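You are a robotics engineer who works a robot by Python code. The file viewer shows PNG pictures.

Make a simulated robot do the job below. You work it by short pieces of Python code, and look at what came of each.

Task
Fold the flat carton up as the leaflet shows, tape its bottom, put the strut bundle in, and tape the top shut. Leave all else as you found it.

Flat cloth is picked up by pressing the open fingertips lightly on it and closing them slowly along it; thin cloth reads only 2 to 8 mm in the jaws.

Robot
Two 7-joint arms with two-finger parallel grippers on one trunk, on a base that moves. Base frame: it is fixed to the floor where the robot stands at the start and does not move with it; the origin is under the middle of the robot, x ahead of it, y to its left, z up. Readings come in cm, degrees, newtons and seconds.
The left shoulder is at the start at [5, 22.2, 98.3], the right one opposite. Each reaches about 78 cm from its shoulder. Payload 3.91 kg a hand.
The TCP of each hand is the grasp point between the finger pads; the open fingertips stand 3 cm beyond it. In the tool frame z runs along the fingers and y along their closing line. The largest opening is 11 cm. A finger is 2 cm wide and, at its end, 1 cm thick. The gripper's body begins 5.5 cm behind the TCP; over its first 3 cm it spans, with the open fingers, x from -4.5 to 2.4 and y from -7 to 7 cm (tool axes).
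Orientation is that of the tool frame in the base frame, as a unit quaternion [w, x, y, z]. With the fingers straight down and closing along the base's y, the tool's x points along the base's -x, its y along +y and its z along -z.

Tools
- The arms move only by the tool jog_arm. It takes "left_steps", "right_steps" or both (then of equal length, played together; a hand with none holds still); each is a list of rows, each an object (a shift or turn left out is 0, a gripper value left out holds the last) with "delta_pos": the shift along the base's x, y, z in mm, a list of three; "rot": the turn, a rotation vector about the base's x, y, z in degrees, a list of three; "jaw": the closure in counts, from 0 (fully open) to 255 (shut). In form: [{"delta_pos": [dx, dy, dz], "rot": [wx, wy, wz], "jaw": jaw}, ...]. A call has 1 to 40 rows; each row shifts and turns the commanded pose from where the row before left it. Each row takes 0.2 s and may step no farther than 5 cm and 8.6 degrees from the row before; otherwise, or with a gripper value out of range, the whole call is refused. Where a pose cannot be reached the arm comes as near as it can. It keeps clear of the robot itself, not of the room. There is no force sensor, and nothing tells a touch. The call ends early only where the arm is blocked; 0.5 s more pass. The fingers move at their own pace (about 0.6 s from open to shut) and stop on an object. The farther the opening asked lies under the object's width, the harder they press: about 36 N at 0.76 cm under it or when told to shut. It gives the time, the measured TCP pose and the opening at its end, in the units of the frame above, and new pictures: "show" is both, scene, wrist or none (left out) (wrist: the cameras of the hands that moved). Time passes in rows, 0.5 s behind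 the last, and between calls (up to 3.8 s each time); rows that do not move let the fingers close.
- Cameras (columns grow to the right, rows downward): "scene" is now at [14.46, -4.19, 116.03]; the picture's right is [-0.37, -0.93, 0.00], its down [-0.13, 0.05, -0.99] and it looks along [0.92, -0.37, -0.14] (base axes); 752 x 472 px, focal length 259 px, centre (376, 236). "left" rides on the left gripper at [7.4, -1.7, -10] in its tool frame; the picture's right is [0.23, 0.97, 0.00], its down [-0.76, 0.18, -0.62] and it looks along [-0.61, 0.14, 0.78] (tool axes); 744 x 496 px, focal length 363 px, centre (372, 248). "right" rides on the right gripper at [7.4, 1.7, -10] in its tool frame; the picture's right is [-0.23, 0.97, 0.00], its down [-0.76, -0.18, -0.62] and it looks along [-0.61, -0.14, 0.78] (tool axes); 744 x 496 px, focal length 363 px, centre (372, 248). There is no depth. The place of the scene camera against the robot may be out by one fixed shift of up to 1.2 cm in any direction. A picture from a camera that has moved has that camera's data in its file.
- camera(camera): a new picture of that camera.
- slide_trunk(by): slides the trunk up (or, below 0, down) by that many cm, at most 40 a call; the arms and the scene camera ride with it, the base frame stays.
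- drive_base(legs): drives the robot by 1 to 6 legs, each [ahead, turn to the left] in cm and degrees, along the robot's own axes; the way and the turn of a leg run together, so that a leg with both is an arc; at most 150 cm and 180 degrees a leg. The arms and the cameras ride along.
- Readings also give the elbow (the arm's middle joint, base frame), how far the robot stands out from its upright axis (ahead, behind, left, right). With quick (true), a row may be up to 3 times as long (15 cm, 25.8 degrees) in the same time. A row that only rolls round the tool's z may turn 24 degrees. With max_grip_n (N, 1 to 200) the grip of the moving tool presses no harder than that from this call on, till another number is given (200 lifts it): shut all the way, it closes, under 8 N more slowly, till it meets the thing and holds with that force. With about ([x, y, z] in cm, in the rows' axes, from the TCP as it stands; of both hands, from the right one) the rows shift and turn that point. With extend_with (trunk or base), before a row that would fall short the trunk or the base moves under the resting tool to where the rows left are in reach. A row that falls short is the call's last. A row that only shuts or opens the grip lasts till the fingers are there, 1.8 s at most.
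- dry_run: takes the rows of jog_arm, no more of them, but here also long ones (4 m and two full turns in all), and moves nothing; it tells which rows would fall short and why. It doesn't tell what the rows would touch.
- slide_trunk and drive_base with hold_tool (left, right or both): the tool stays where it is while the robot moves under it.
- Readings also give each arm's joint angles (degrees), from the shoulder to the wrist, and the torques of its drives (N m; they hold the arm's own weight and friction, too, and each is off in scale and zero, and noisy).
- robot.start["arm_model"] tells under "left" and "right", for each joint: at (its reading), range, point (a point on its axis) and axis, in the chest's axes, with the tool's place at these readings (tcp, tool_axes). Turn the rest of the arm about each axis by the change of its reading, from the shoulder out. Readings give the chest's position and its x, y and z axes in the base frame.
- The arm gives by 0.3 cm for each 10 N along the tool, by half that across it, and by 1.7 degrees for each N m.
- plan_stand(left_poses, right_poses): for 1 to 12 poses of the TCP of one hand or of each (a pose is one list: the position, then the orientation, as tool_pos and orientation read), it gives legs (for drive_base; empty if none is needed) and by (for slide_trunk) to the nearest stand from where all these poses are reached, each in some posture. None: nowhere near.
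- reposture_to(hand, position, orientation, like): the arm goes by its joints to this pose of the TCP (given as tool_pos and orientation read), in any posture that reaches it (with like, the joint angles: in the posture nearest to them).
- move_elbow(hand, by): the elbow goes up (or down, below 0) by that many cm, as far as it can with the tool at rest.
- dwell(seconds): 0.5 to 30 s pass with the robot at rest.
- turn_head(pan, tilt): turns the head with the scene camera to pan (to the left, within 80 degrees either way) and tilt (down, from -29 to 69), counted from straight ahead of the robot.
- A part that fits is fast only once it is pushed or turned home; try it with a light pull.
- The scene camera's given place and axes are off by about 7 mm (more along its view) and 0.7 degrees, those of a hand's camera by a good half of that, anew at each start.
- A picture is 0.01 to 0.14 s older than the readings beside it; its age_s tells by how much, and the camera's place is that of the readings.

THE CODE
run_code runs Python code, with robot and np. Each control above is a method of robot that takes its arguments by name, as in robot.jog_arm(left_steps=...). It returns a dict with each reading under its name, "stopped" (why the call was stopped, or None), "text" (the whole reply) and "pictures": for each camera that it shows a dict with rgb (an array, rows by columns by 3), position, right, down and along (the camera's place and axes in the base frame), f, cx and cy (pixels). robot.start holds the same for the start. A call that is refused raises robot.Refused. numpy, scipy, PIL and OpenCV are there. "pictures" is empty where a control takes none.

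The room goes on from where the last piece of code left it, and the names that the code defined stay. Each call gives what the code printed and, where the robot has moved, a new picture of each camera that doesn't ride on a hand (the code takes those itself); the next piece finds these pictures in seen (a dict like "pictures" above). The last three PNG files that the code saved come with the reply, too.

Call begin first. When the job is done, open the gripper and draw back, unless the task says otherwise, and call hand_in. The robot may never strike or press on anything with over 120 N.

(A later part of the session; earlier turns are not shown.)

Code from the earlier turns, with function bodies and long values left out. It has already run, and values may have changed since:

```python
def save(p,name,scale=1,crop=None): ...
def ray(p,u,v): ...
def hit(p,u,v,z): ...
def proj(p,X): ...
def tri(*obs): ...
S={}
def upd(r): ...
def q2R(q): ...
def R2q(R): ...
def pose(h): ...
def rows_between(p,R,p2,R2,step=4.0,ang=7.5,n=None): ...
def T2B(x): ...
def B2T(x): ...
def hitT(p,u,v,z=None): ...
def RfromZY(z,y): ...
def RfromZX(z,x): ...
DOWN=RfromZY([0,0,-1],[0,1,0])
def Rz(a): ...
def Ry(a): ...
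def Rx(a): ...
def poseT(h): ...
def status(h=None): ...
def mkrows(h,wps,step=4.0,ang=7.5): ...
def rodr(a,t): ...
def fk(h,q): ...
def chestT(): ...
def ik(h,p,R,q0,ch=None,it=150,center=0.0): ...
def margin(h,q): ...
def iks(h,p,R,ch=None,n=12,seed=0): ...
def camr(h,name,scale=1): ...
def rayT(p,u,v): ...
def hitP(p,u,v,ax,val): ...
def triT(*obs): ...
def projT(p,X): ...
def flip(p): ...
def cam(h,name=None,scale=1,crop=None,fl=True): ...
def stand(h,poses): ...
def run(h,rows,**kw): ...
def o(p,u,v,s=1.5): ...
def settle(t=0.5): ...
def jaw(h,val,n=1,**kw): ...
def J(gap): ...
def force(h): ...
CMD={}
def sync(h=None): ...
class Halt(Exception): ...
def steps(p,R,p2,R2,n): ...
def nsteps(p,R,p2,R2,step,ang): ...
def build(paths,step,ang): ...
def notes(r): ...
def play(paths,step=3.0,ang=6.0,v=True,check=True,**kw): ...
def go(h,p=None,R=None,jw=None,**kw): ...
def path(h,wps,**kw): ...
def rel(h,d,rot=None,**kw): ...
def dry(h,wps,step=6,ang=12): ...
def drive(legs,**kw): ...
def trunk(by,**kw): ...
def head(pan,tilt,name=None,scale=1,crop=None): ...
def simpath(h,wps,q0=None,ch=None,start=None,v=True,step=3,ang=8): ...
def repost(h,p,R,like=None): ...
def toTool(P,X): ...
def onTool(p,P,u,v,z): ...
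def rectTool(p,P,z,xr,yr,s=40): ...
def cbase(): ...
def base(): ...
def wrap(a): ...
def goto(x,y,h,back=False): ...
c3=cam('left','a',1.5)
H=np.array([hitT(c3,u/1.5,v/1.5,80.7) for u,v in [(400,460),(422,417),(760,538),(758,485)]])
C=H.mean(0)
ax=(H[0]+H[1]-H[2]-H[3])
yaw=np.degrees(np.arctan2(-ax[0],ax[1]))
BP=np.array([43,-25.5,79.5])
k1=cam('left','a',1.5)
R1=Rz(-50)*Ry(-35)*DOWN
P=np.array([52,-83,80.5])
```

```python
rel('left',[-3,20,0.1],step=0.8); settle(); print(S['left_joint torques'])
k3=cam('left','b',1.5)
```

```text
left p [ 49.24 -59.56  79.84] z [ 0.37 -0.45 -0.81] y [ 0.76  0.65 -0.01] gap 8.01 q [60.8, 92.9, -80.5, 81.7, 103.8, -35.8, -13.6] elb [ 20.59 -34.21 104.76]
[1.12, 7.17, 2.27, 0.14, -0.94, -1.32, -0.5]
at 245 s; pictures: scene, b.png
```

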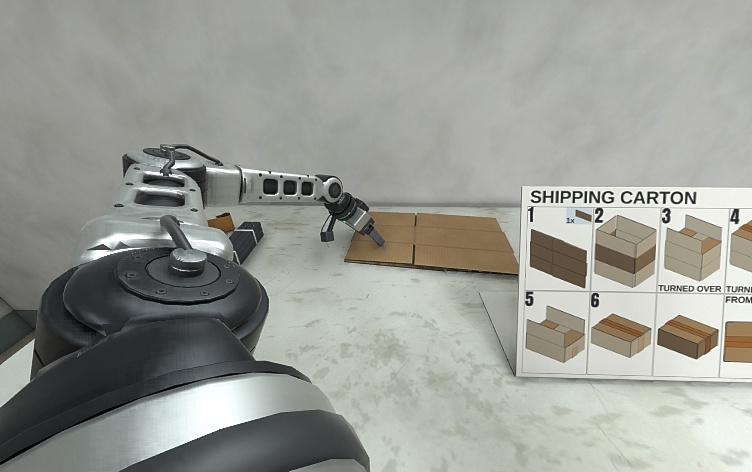

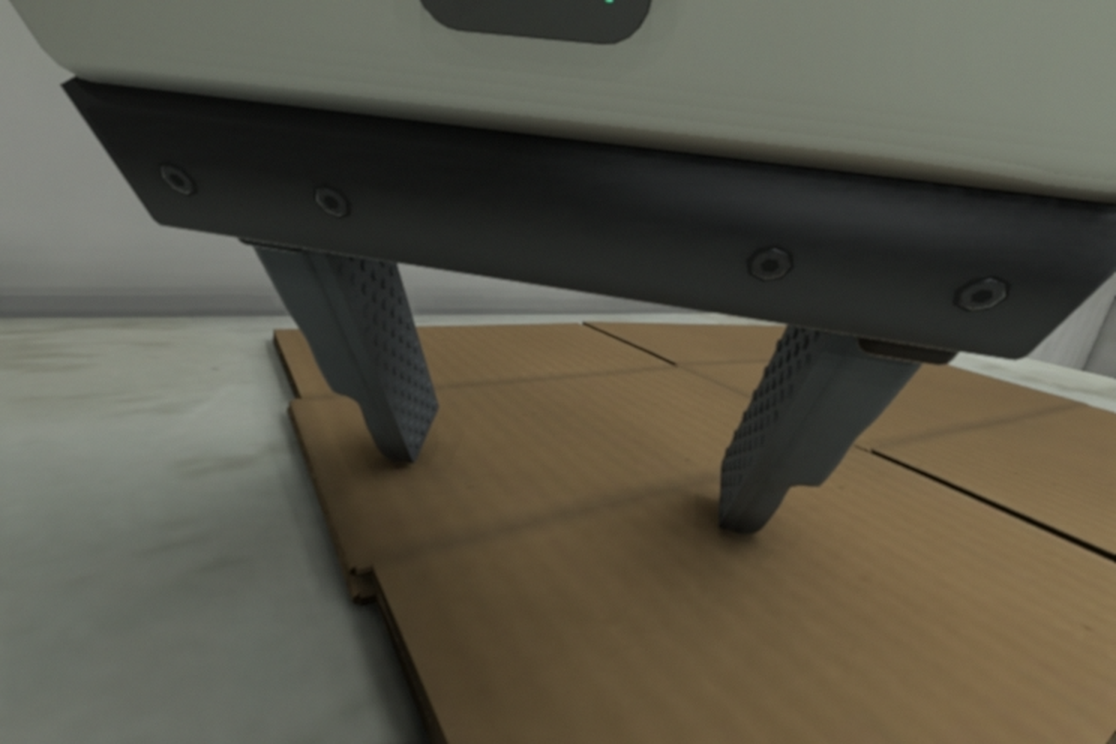

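```python
rel('left',[0,0,6],step=2)
go('left',[44,-70,90],Rz(-20)*Ry(-20)*DOWN,0); settle()
k4=cam('left','a',1.5); s3=cam('scene','b',4,(330,195,530,300))
```

```text
left p [ 49.19 -59.23  85.43] z [ 0.37 -0.43 -0.82] y [0.77 0.64 0.  ] gap 8.0 q [64.1, 95.7, -73.7, 84.4, 99.3, -46.5, -10.4] elb [ 19.92 -33.17 105.78]
left p [ 44.03 -70.03  89.58] z [ 0.33 -0.11 -0.94] y [0.34 0.94 0.  ] gap 11.0 q [73.9, 74.1, -64.9, 88.2, 70.7, -85.5, 45.5] elb [ 24.68 -42.58 103.13]
at 248 s; pictures: scene, a.png, b.png
```

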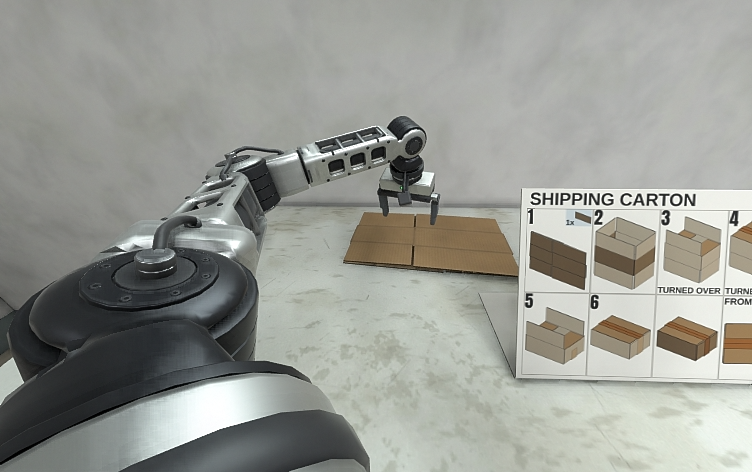

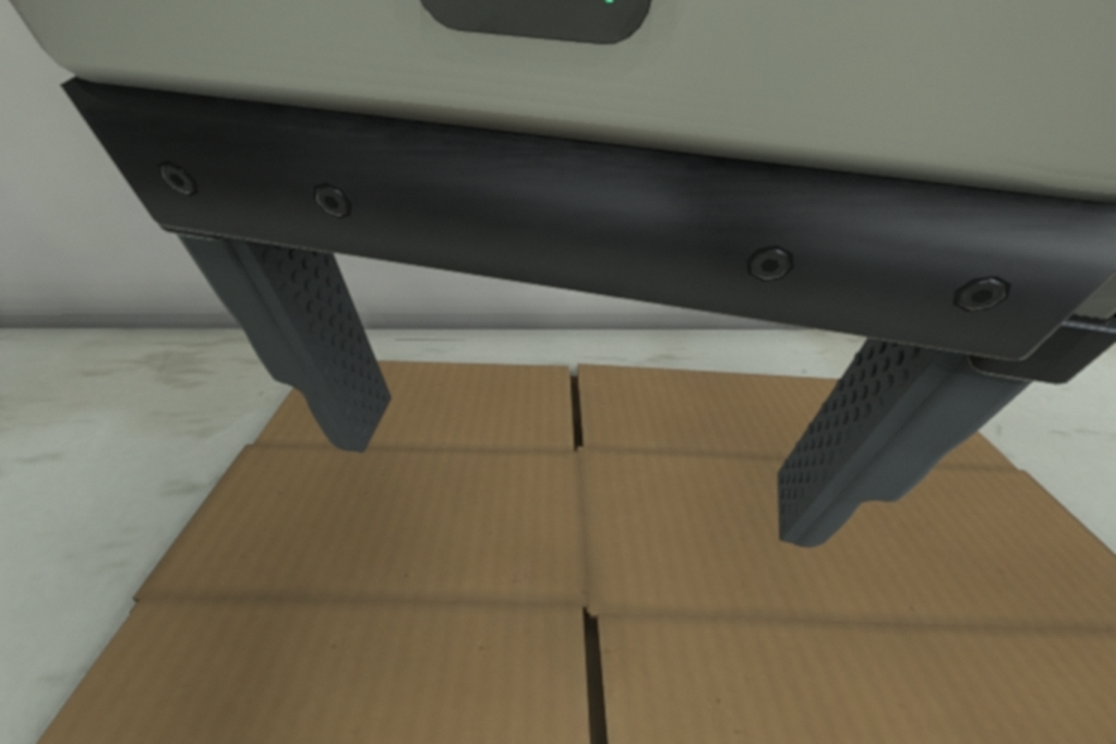

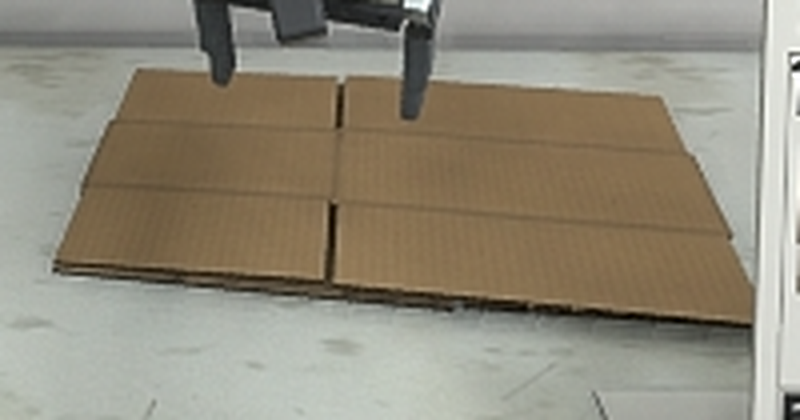

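```python
A=hitT(k4,134/1.5,598/1.5,76.7);B=hitT(k4,246/1.5,445/1.5,76.7);Cc=hitT(k4,1027/1.5,472/1.5,77.4);D=hitT(k4,590/1.5,612/1.5,77.4);E=hitT(k4,578/1.5,448/1.5,77.4)
print(A,B,Cc,D,E); yaw=np.degrees(np.arctan2(-(B-Cc)[0],(B-Cc)[1])); print(yaw,np.linalg.norm(B-Cc))
Cen=(B+Cc)/2+(A-B)/2; print(Cen)
R1=Rz(yaw)*Ry(-25)*DOWN
P=Cen+Rz(yaw).apply([-3,2,0]); P[2]=80.8
if dry('left',[(P+[0,0,2],R1),(P-[0,0,1.5],R1)]):
    go('left',P+[0,0,0.2],R1,step=2); settle()
    for i in range(10):
        rel('left',[0,0,-0.3],v=False); settle(); p,_=poseT('left'); print(round(CMD['left'][0][2],2),p,S['left_joint torques'])
        if p[2]-CMD['left'][0][2]>0.25: break
    rel('left',[1,22,0],rot=[0,0,-yaw],step=0.8); settle()
    k5=cam('left','a',1.5)
```

```text
[ 49.13 -55.01  76.7 ] [ 58.33 -56.16  76.7 ] [ 53.04 -99.37  77.4 ] [ 46.5  -72.62  77.4 ] [ 56.39 -73.83  77.4 ]
-6.986980308225475 43.53578654370789
[ 51.08 -77.19  77.05]
every row is in reach
left p [ 48.55 -75.14  80.61] z [ 0.42 -0.04 -0.91] y [0.12 0.99 0.01] gap 11.0 q [67.7, 59.4, -67.3, 70.4, 57.3, -75.8, 58.1] elb [ 25.4  -49.63  98.77]
80.7 [ 48.51 -75.02  80.66] [11.21, 4.57, 5.97, 2.42, -0.18, 0.1, -0.16]
80.4 [ 48.62 -75.02  80.45] [10.29, 4.14, 5.21, 2.76, -0.06, 0.14, -0.24]
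80.1 [ 48.62 -75.01  80.42] [8.47, 4.08, 4.29, 1.94, 0.03, -0.26, -0.23]
left p [ 49.57 -53.56  80.45] z [ 0.43 -0.01 -0.9 ] y [ 0.01  1.   -0.01] gap 11.01 q [52.5, 92.8, -67.3, 85.4, 72.5, -58.4, 53.8] elb [ 21.   -34.39 104.8 ]
at 260 s; pictures: scene, a.png
```

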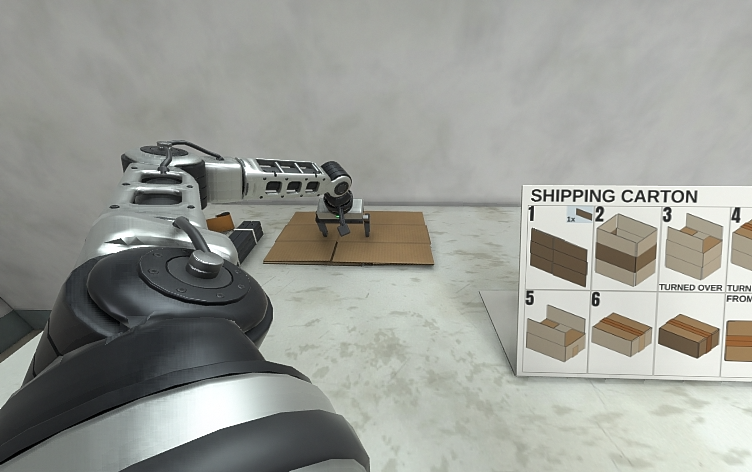

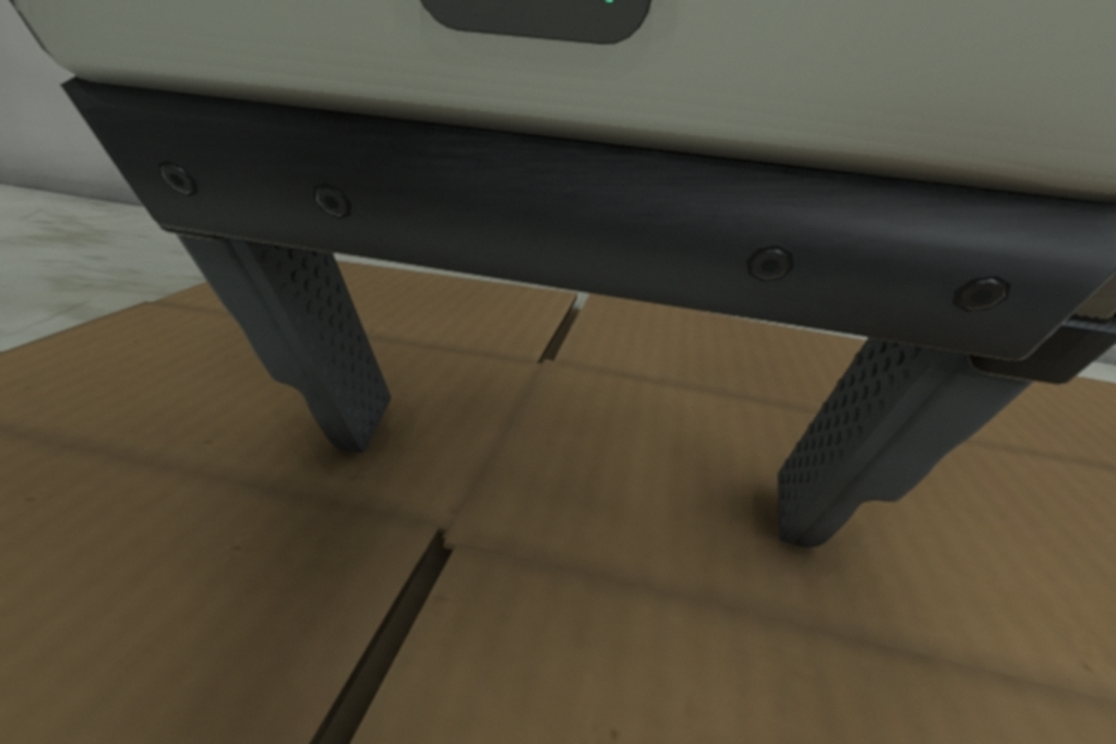

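```python
p,R=CMD['left']
for dx in (-24,-20,-16,-12):
    if dry('left',[(p+[dx,-1,0],R)],step=2): break
rel('left',[dx,-1,0],step=0.9); settle()
rel('left',[3,0,8],step=2)
go('left',[30,-70,104],Rz(-45)*Ry(-15)*DOWN)
x,y,h=cbase(); drive([[0,-h]])
status()
s4=head(0,45)
```

```text
every row is in reach
left p [ 25.96 -54.23  80.41] z [ 0.43 -0.   -0.9 ] y [-0.01  1.   -0.01] gap 11.0 q [51.8, 114.1, -79.1, 143.0, 50.3, -64.5, 99.7] elb [ 14.07 -28.49 110.4 ]
left p [ 28.59 -54.13  87.83] z [ 0.42  0.   -0.91] y [-0.  1.  0.] gap 11.0 q [57.5, 118.6, -64.0, 138.7, 72.2, -72.4, 83.0] elb [ 11.93 -27.02 111.5 ]
left p [ 30.13 -70.48 103.83] z [ 0.19 -0.18 -0.97] y [0.71 0.7  0.01] gap 11.0 q [85.3, 71.0, -47.9, 106.0, 88.1, -116.0, 39.8] elb [ 24.98 -44.34 104.6 ]
base T -24.5 -60.8 head -0.5 chest z 104.3
left p [ 15.98 -22.91 103.67] z [ 0.25  0.04 -0.97] y [-0.14  0.99  0.01] gap 11.0 q [85.1, 71.2, -47.7, 106.2, 88.1, -115.8, 39.9] elb [ -8.06 -10.82 105.22]
right p [ 11.1  -86.96 105.96] z [ 0.17  0.   -0.99] y [0.01 1.   0.  ] gap 10.99 q [131.4, 62.7, -95.9, 116.1, 113.0, -103.1, 55.5] elb [  -8.37 -108.77  114.33]
at 276 s; pictures: scene
```

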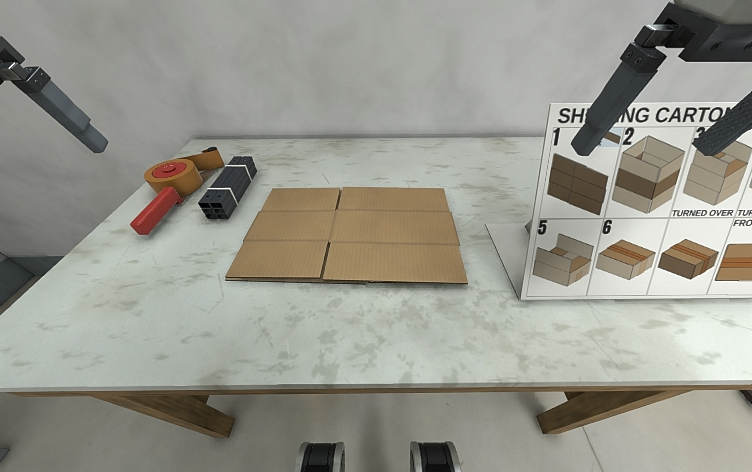

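```python
for uv in [(225,279),(467,283),(444,188),(272,188),(243,240),(258,211),(460,245),(452,212)]: print(hitT(s4,*uv,76.8))
R1=Ry(-10)*DOWN
go('left',[26,-52,90],R1); settle()
k6=cam('left','a',1.5)
```

```text
[ 16.7  -34.09  76.8 ]
[ 15.4  -77.28  76.8 ]
[ 44.58 -78.93  76.8 ]
[ 45.04 -34.77  76.8 ]
[ 26.45 -33.89  76.8 ]
[ 35.8  -34.06  76.8 ]
[ 24.58 -78.24  76.8 ]
[ 34.97 -78.89  76.8 ]
left p [ 26.03 -52.17  90.01] z [ 0.18  0.   -0.98] y [-0.  1.  0.] gap 11.0 q [85.9, 25.6, -76.0, 89.7, 76.7, -97.6, 62.3] elb [  8.42 -27.78 102.47]
at 279 s; pictures: scene, a.png
```

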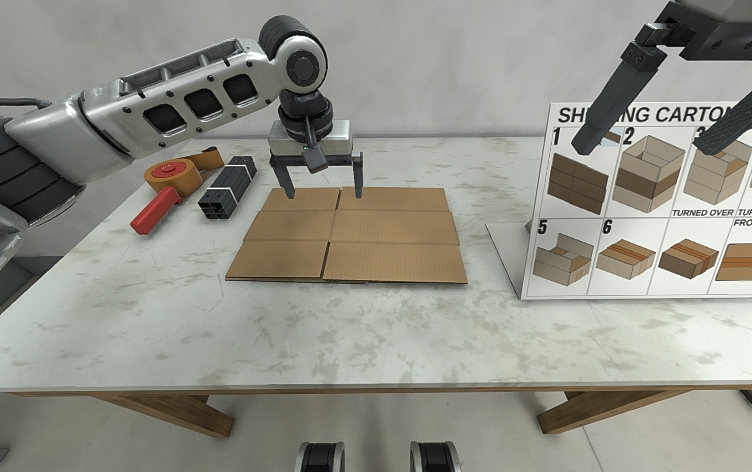

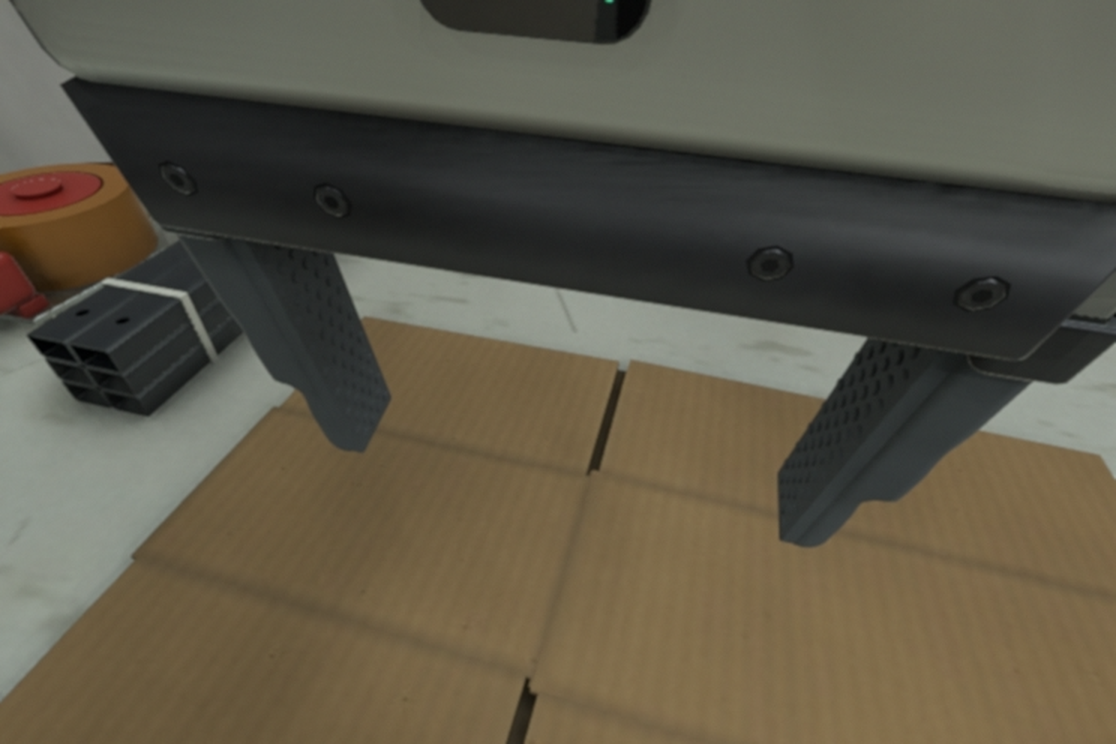

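```python
A=hitT(k6,133/1.5,555/1.5,76.6);B=hitT(k6,273/1.5,408/1.5,76.6);D=hitT(k6,531/1.5,686/1.5,77.4);E=hitT(k6,594/1.5,472/1.5,77.4);F=hitT(k6,1101/1.5,456/1.5,77.4);G=hitT(k6,366/1.5,317/1.5,76.6)
print(A,B,D,E,F,G); yaw=np.degrees(np.arctan2(-(G-F)[0],(G-F)[1])); print(yaw)
Cen=(D+E)/2+Rz(yaw).apply([0,-4,0]); print(Cen)
def press(h,z0,thr=0.25,dz=0.3,nmax=12):
    for i in range(nmax):
        rel(h,[0,0,-dz],v=False,check=False); settle(); p,_=poseT(h)
        if p[2]-CMD[h][0][2]>thr: break
    print('pressed',round(CMD[h][0][2],2),p,S[h+'_joint torques'])
R1=Rz(yaw)*Ry(-10)*DOWN
P=Cen+[-0.4,0,0];P[2]=81.2
go('left',P,R1,step=2); settle(); press('left',81)
d=np.array([15.5,-43,0])-Cen; d[2]=0
rel('left',[d[0],0,0],rot=[0,0,-yaw],step=0.9); rel('left',[0,d[1],0],step=0.9); settle()
rel('left',[0,0,10],step=2); go('left',[22,-28,100],Ry(-15)*DOWN)
go('right',[12,-80,108],Ry(-15)*DOWN)
drive([[-14,0]]); goto(-27,-44,0)
s5=head(0,50)
```

```text
[ 25.13 -34.12  76.6 ] [ 34.4  -34.48  76.6 ] [ 23.99 -52.06  77.4 ] [ 33.96 -52.54  77.4 ] [ 41.9  -78.33  77.4 ] [ 43.56 -35.22  76.6 ]
-2.211635174393199
[ 28.82 -56.3   77.4 ]
left p [ 28.6  -56.35  80.99] z [ 0.17 -0.   -0.98] y [0.04 1.   0.  ] gap 11.0 q [78.2, 16.5, -80.6, 77.5, 69.0, -88.2, 58.1] elb [  9.37 -32.26  98.55]
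pressed 80.0 [ 28.56 -56.26  80.52] [12.21, 1.36, 4.31, 1.85, -0.13, -0.12, -0.15]
left p [ 15.41 -56.47  80.5 ] z [ 0.18 -0.   -0.98] y [-0.  1. -0.] gap 11.0 q [74.4, 25.3, -83.1, 111.3, 66.4, -93.9, 84.2] elb [  7.66 -27.72  96.91]
left p [ 15.2  -43.18  80.53] z [ 0.18 -0.01 -0.98] y [ 0.    1.   -0.01] gap 11.01 q [72.9, 51.6, -81.0, 122.2, 69.2, -87.9, 70.0] elb [ -0.1  -16.49  98.5 ]
left p [ 15.2  -42.99  90.22] z [ 0.18  0.   -0.98] y [-0.  1.  0.] gap 11.0 q [83.7, 50.6, -73.5, 122.1, 83.0, -98.8, 70.0] elb [  1.19 -16.75 102.66]
left p [ 22.16 -28.31 100.24] z [ 0.25 -0.   -0.97] y [ 0.01  1.   -0.  ] gap 11.0 q [91.5, 62.6, -64.5, 100.4, 86.4, -104.4, 36.3] elb [ -3.59 -12.89 105.7 ]
right p [ 11.86 -79.95 107.86] z [ 0.26  0.   -0.97] y [0. 1. 0.] gap 10.99 q [131.8, 50.9, -93.1, 115.6, 113.0, -98.5, 65.7] elb [  -4.93 -104.82  117.84]
base T -38.5 -60.7 head -0.5 chest z 104.5
base T -27.0 -44.1 head 0.5 chest z 104.5
at 308 s; pictures: scene
```

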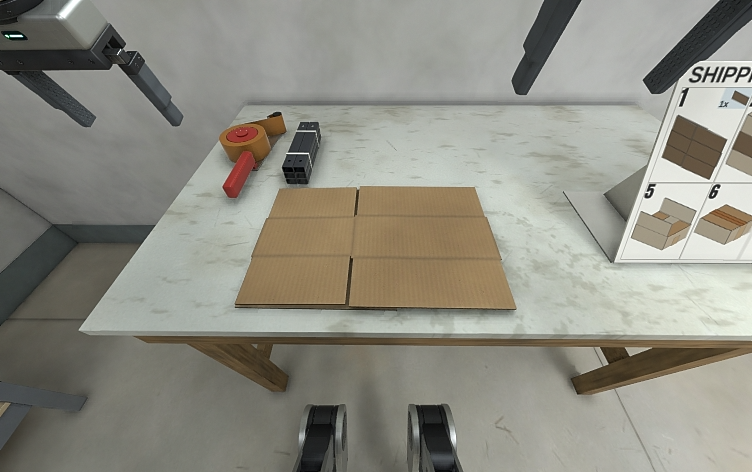

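```python
RL=Rz(-90)*Ry(-15)*DOWN; RR=Rz(90)*Ry(-3)*DOWN
play({'left':[([15.5,-17,87],RL,J(4.5))],'right':[([15.5,-69,87],RR,J(4.5))]}); settle()
e1=cam('left','a',1.5); e2=cam('right','b',1.5)
```

```text
left p [ 15.58 -17.14  87.03] z [-0.01 -0.26 -0.97] y [ 1.    0.   -0.01] gap 4.48 q [73.4, 63.7, -67.6, 104.9, 96.8, -89.8, -50.2] elb [ -7.54   4.03 101.11]
right p [ 15.34 -68.98  87.08] z [-0.    0.05 -1.  ] y [-1. -0.  0.] gap 4.45 q [101.7, 59.2, -101.5, 109.1, 97.2, -84.4, -40.5] elb [ -4.78 -90.51 107.7 ]
at 312 s; pictures: scene, a.png, b.png
```

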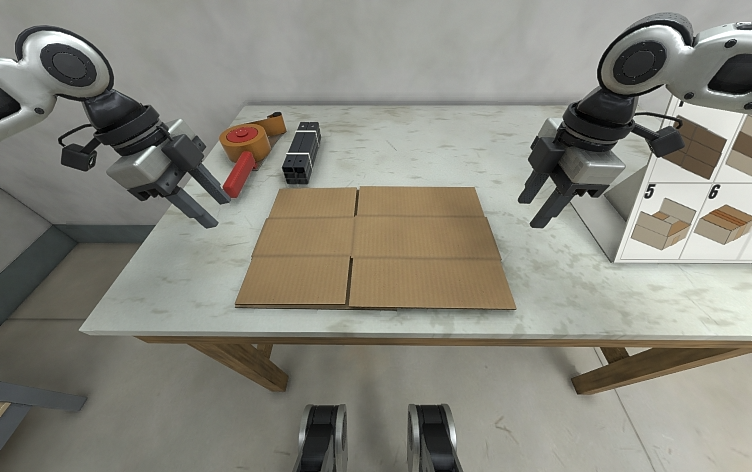

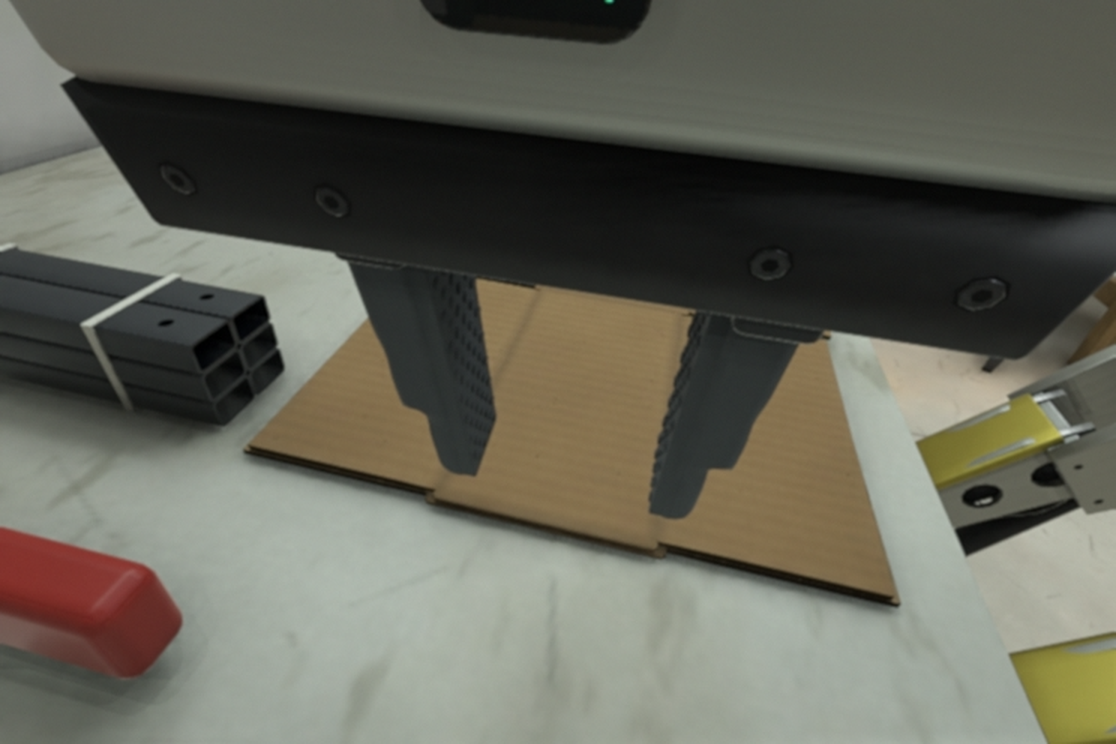

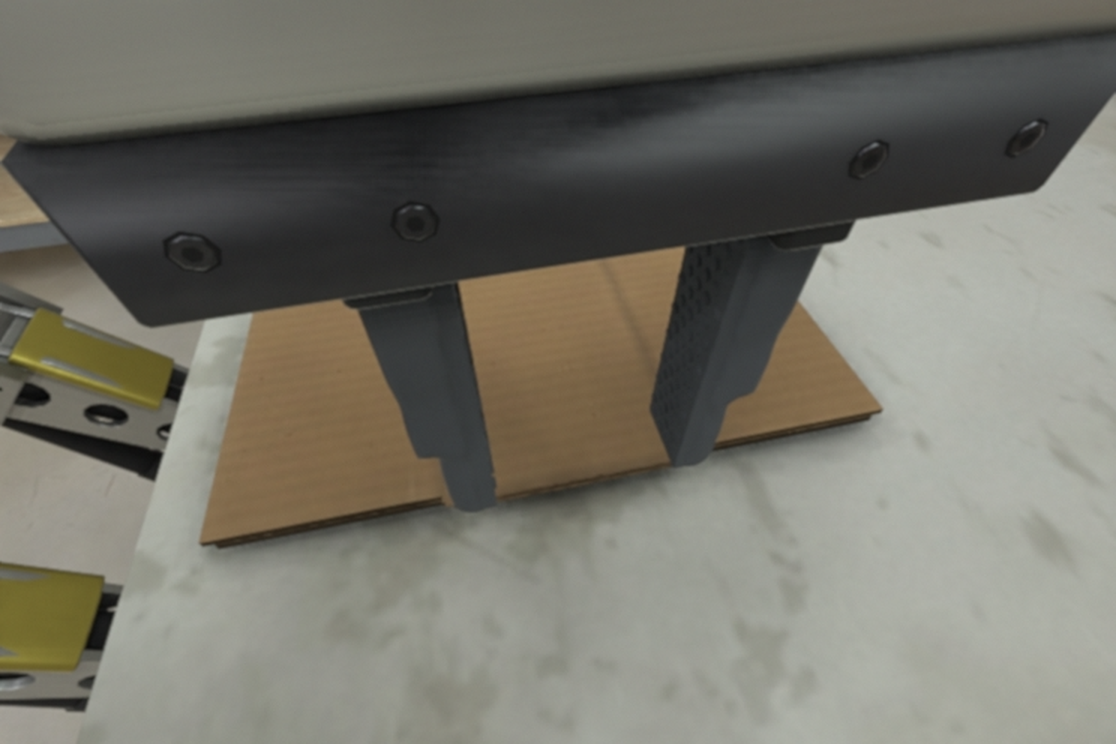

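```python
def h15(p,u,v,z): return hitT(p,u/1.5,v/1.5,z)
print(h15(e1,427,499,76.1),h15(e1,660,557,76.1),h15(e1,245,451,76.1),h15(e1,899,604,76.1))
print(h15(e2,446,504,77.2),h15(e2,200,543,77.4),h15(e2,882,409,77.4))
play({'left':[([15.3,-18.2,82],None)],'right':[([15.3,-67.5,82],None)]},step=2)
play({'left':[([15.3,-18.2,79.25],None)],'right':[([15.3,-67.5,79.2],None)]},step=0.8); settle(); status()
e3=cam('left','a',1.5); e4=cam('right','b',1.5)
```

```text
[ 21.42 -21.41  76.1 ] [ 11.41 -21.19  76.1 ] [ 30.39 -21.75  76.1 ] [  2.28 -21.54  76.1 ]
[ 11.42 -65.72  77.2 ] [  2.38 -65.29  77.4 ] [ 30.63 -65.71  77.4 ]
left p [ 15.27 -18.28  81.97] z [-0.01 -0.26 -0.97] y [ 1.    0.   -0.01] gap 4.48 q [67.6, 62.6, -69.9, 105.6, 92.0, -83.3, -49.8] elb [-7.73  3.65 99.26]
right p [ 15.04 -67.5   81.99] z [-0.    0.05 -1.  ] y [-1.  0.  0.] gap 4.45 q [95.4, 57.0, -103.5, 109.9, 91.6, -78.1, -37.3] elb [ -3.72 -89.99 105.59]
left p [ 15.36 -18.08  79.11] z [-0.01 -0.26 -0.97] y [ 1.    0.   -0.01] gap 4.47 q [64.4, 62.1, -71.1, 104.3, 89.7, -79.8, -51.2] elb [-7.81  3.78 98.42]
right p [ 15.03 -67.34  79.44] z [-0.    0.05 -1.  ] y [-1.  0.  0.] gap 4.45 q [93.4, 56.0, -106.3, 108.8, 89.3, -74.1, -37.1] elb [ -3.43 -89.75 105.03]
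left p [ 15.38 -18.11  79.11] z [-0.01 -0.26 -0.97] y [ 1.    0.   -0.01] gap 4.48 q [64.4, 62.1, -71.1, 104.3, 89.7, -79.8, -51.2] elb [-7.81  3.78 98.42]
right p [ 15.02 -67.33  79.43] z [-0.    0.05 -1.  ] y [-1.  0.  0.] gap 4.45 q [93.4, 56.0, -106.3, 108.9, 89.3, -74.1, -37.0] elb [ -3.43 -89.75 105.03]
at 314 s; pictures: scene, a.png, b.png
```

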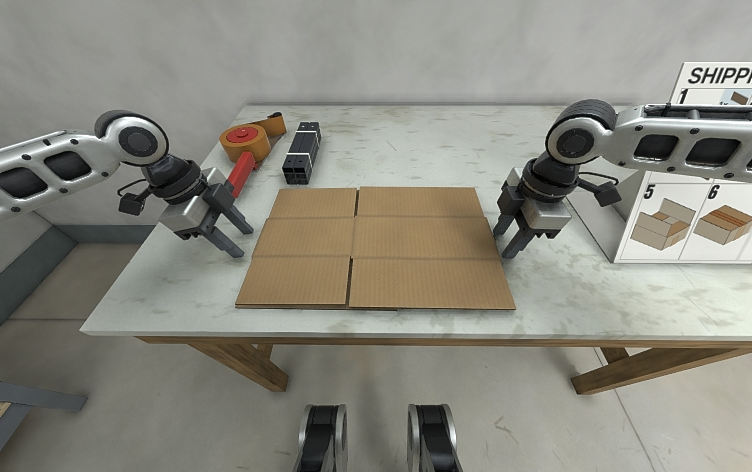

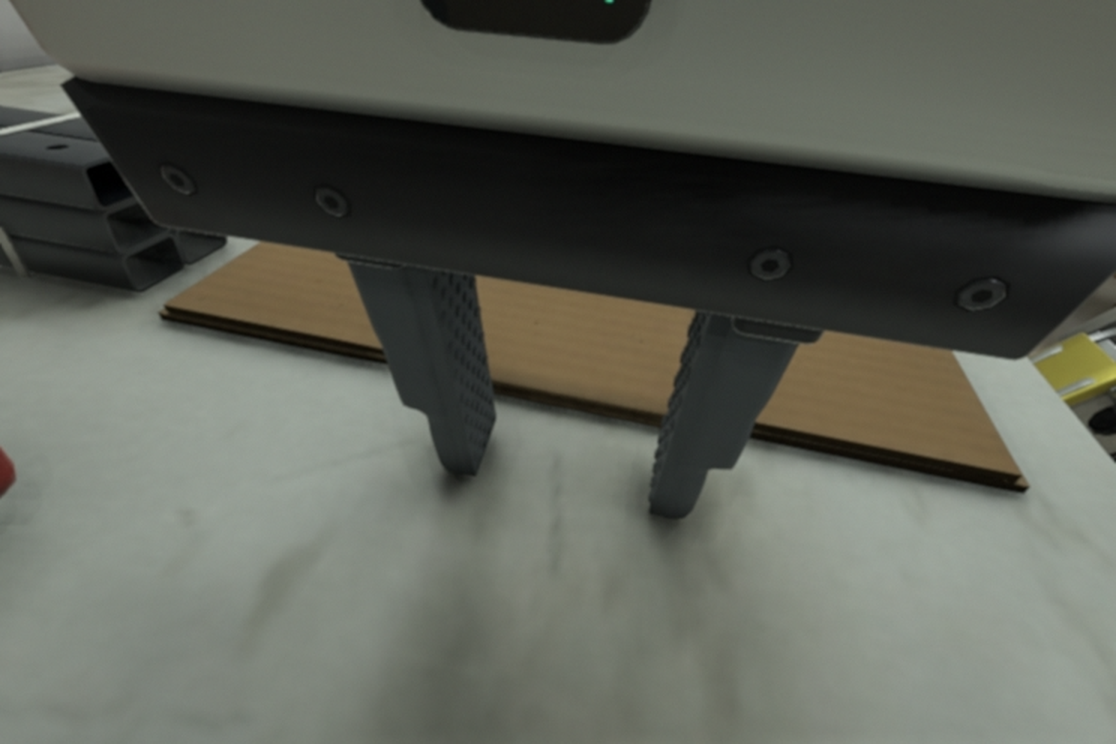

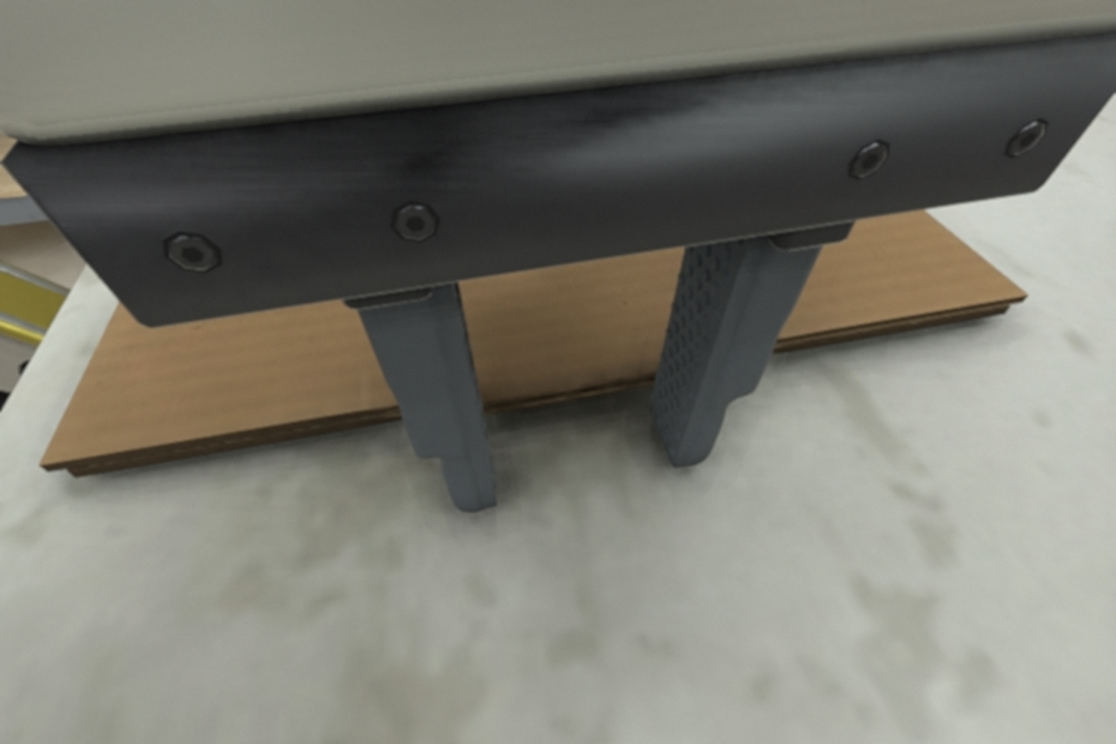

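```python
def tq(h,n=3):
    T=[]
    for i in range(n): settle(); T.append(S[h+'_joint torques'])
    return np.mean(T,0)
def fest(h,t0,t1=None):
    Jv,t=force(h)
    if t1 is not None: t=t1
    w=np.array([1/0.5,1/0.5,1/0.4,1/0.3,1/0.08,1/0.08,1/0.04])
    return -np.linalg.lstsq(Jv*w[:,None],(t-t0)*w,rcond=None)[0]   # force on the hand
RL=Rz(-90)*Ry(-2)*DOWN
play({'left':[([16.4,-19.6,79.6],RL),([16.4,-20.2,79.05],RL)],'right':[([16.6,-67.5,79.2],None),([16.6,-67.3,79.0],None)]},step=0.5,ang=3); settle(); status()
T0={h:tq(h) for h in('left','right')}
for i in range(7):
    rel('right',[0,0.2,0],v=False,check=False); settle()
    fl,fr=fest('left',T0['left']),fest('right',T0['right'])
    print(CMD['right'][0],poseT('right')[0],poseT('left')[0],fl,fr)
    if fl[1]>6 and fr[1]<-6: break
e3=cam('left','a',1.5); e4=cam('right','b',1.5)
```

```text
left p [ 16.33 -20.21  79.15] z [ 0.   -0.03 -1.  ] y [1. 0. 0.] gap 4.47 q [68.8, 53.0, -75.2, 104.4, 78.5, -89.4, -40.6] elb [-3.6   0.87 97.99]
right p [ 16.4  -67.28  79.17] z [ 0.    0.05 -1.  ] y [-1.  0. -0.] gap 4.45 q [92.7, 54.1, -105.7, 105.4, 89.9, -74.1, -38.6] elb [ -2.42 -89.   105.03]
left p [ 16.33 -20.21  79.15] z [-0.   -0.03 -1.  ] y [ 1.  0. -0.] gap 4.48 q [68.8, 53.0, -75.2, 104.4, 78.5, -89.4, -40.6] elb [-3.6   0.87 97.99]
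right p [ 16.39 -67.26  79.17] z [ 0.    0.05 -1.  ] y [-1.  0. -0.] gap 4.45 q [92.7, 54.1, -105.7, 105.4, 89.9, -74.1, -38.6] elb [ -2.42 -89.   105.03]
[ 16.6 -67.1  79. ] [ 16.28 -67.07  79.24] [ 16.33 -20.22  79.15] [ 0.27 -0.18 -0.19] [ 0.02 -0.   -0.02]
[ 16.6 -66.9  79. ] [ 16.35 -66.89  79.13] [ 16.33 -20.22  79.15] [0.22 0.28 0.15] [-0.07  0.21 -0.04]
[ 16.6 -66.7  79. ] [ 16.34 -66.59  79.31] [ 16.33 -20.22  79.15] [ 0.03  0.18 -0.69] [ 0.1  -0.31 -0.18]
[ 16.6 -66.5  79. ] [ 16.55 -66.42  79.3 ] [ 16.33 -20.22  79.15] [ 0.15 -0.   -0.07] [-0.1  -0.65 -0.2 ]
[ 16.6 -66.3  79. ] [ 16.41 -66.26  79.16] [ 16.32 -20.21  79.15] [ 0.08  0.18 -0.17] [-0.09 -2.97  0.62]
[ 16.6 -66.1  79. ] [ 16.44 -66.35  79.21] [ 16.31 -20.2   79.15] [-0.06  1.05  0.13] [-0.81 -5.84  1.1 ]
[ 16.6 -65.9  79. ] [ 16.39 -66.19  79.23] [ 16.39 -20.01  79.05] [-1.19  3.92  1.01] [-1.07 -8.46  1.5 ]
at 326 s; pictures: scene, a.png, b.png
```

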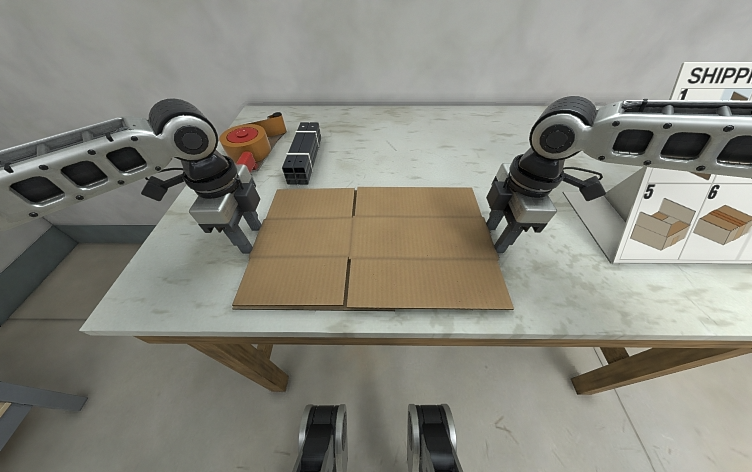

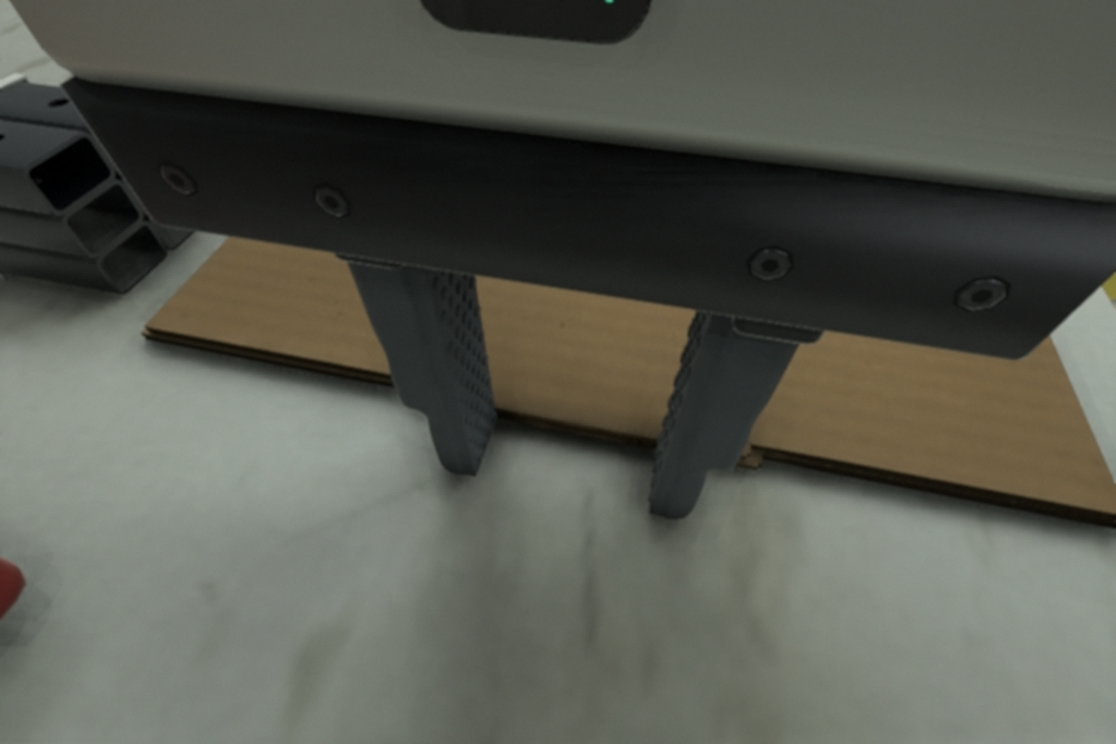

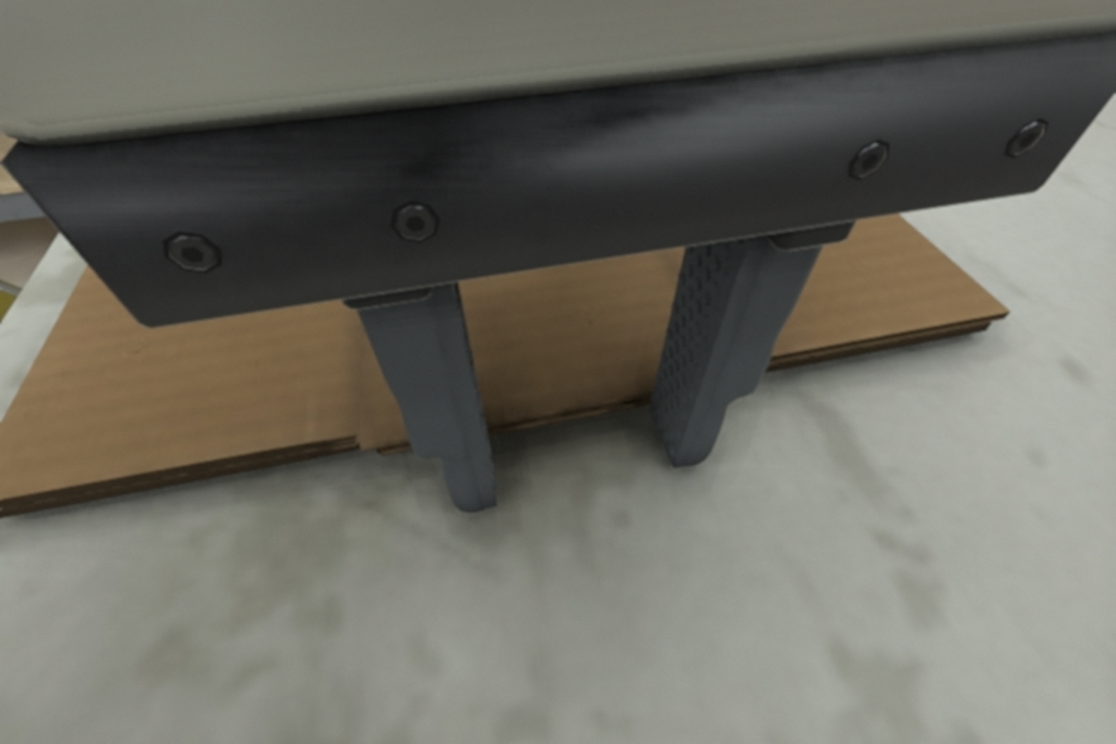

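```python
LOG=[]
def upd(r):
    for k,v in r.items():
        if k not in('pictures','text'): S[k]=v
    if 'left_joint torques' in r: LOG.append({k:r[k] for k in r if k not in('pictures','text')})
    return r
P0=CMD['right'][0].copy(); Wd=18.0; th0=3.0
def arcC(th,pre=0.0):
    return P0+np.array([0,Wd*(np.cos(np.radians(th0))-np.cos(np.radians(th)))+pre,Wd*(np.sin(np.radians(th))-np.sin(np.radians(th0)))])
for th in (6,9,12,15):
    go('right',arcC(th,0.1),step=0.3,v=False); settle()
    print(th,poseT('right')[0],fest('left',T0['left']),fest('right',T0['right']))
s6=cam('scene','a',3,(200,140,580,340)); e4=cam('right','b',1.5)
```

```text
6 [ 16.41 -66.07  80.03] [-0.96  6.25  0.59] [-1.53 -8.69  0.2 ]
9 [ 16.48 -65.89  80.93] [-1.11  6.63  0.39] [ -1.74 -11.28   0.69]
12 [ 16.45 -65.75  81.8 ] [-0.92  6.91  0.36] [-1.75 -9.43  0.57]
15 [ 16.48 -65.6   82.96] [-1.02  6.98  0.41] [ -1.83 -11.03   1.12]
at 333 s; pictures: scene, a.png, b.png
```

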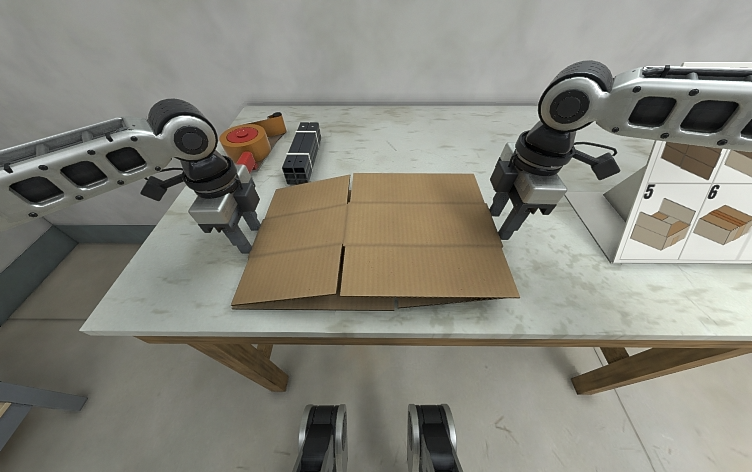

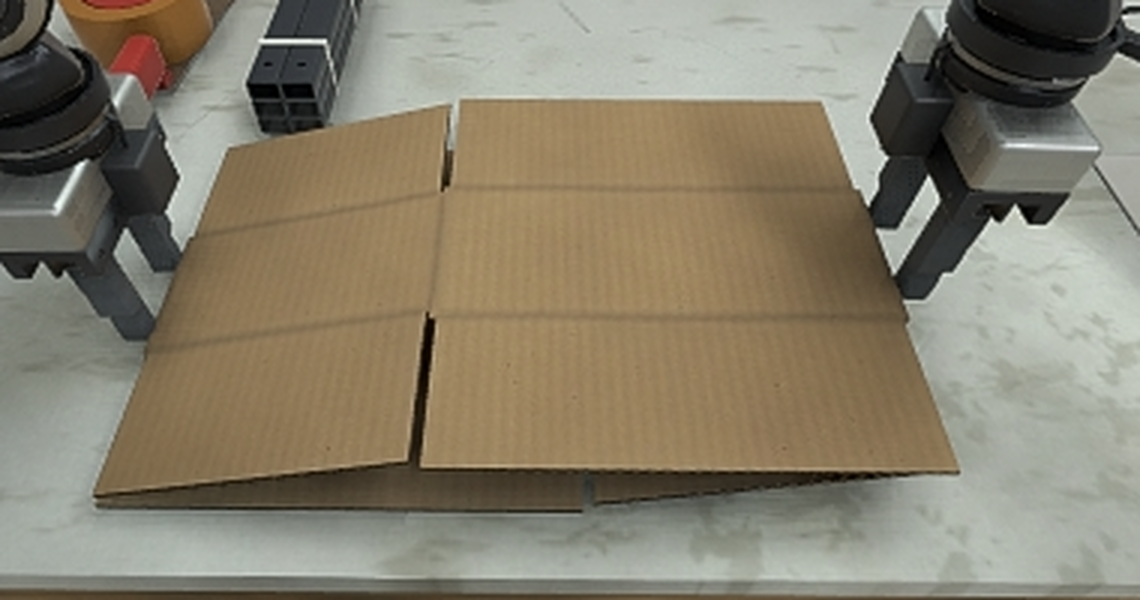

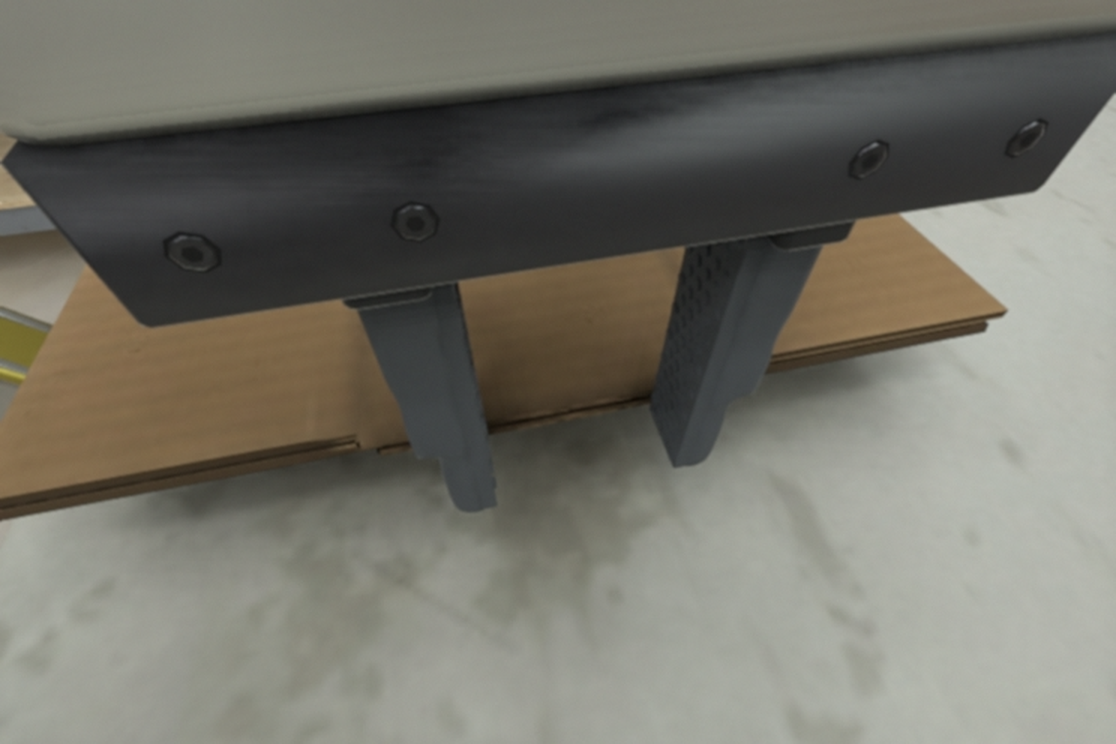

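```python
for th in (21,27,33,39,45):
    go('right',arcC(th,0.1),step=0.4,v=False); settle()
    fl=fest('left',T0['left']); print(th,poseT('right')[0],fl,fest('right',T0['right']))
    if fl[1]>20: break
s6=cam('scene','a',3,(200,100,580,340)); e4=cam('right','b',1.5)
```

```text
21 [ 16.53 -65.05  84.84] [-0.62  8.69  0.57] [ -2.67 -12.73   2.21]
27 [ 16.38 -64.38  86.55] [-0.55  8.99  0.88] [ -2.53 -15.09   4.03]
33 [ 16.65 -63.4   88.18] [-0.57  9.93  0.79] [ -3.87 -15.12   5.37]
39 [ 16.53 -62.17  89.92] [-0.93  9.8   0.42] [ -2.8  -10.9    4.89]
45 [ 16.46 -60.67  91.12] [-0.99  7.19  1.51] [-1.14 -5.43  1.32]
at 342 s; pictures: scene, a.png, b.png
```

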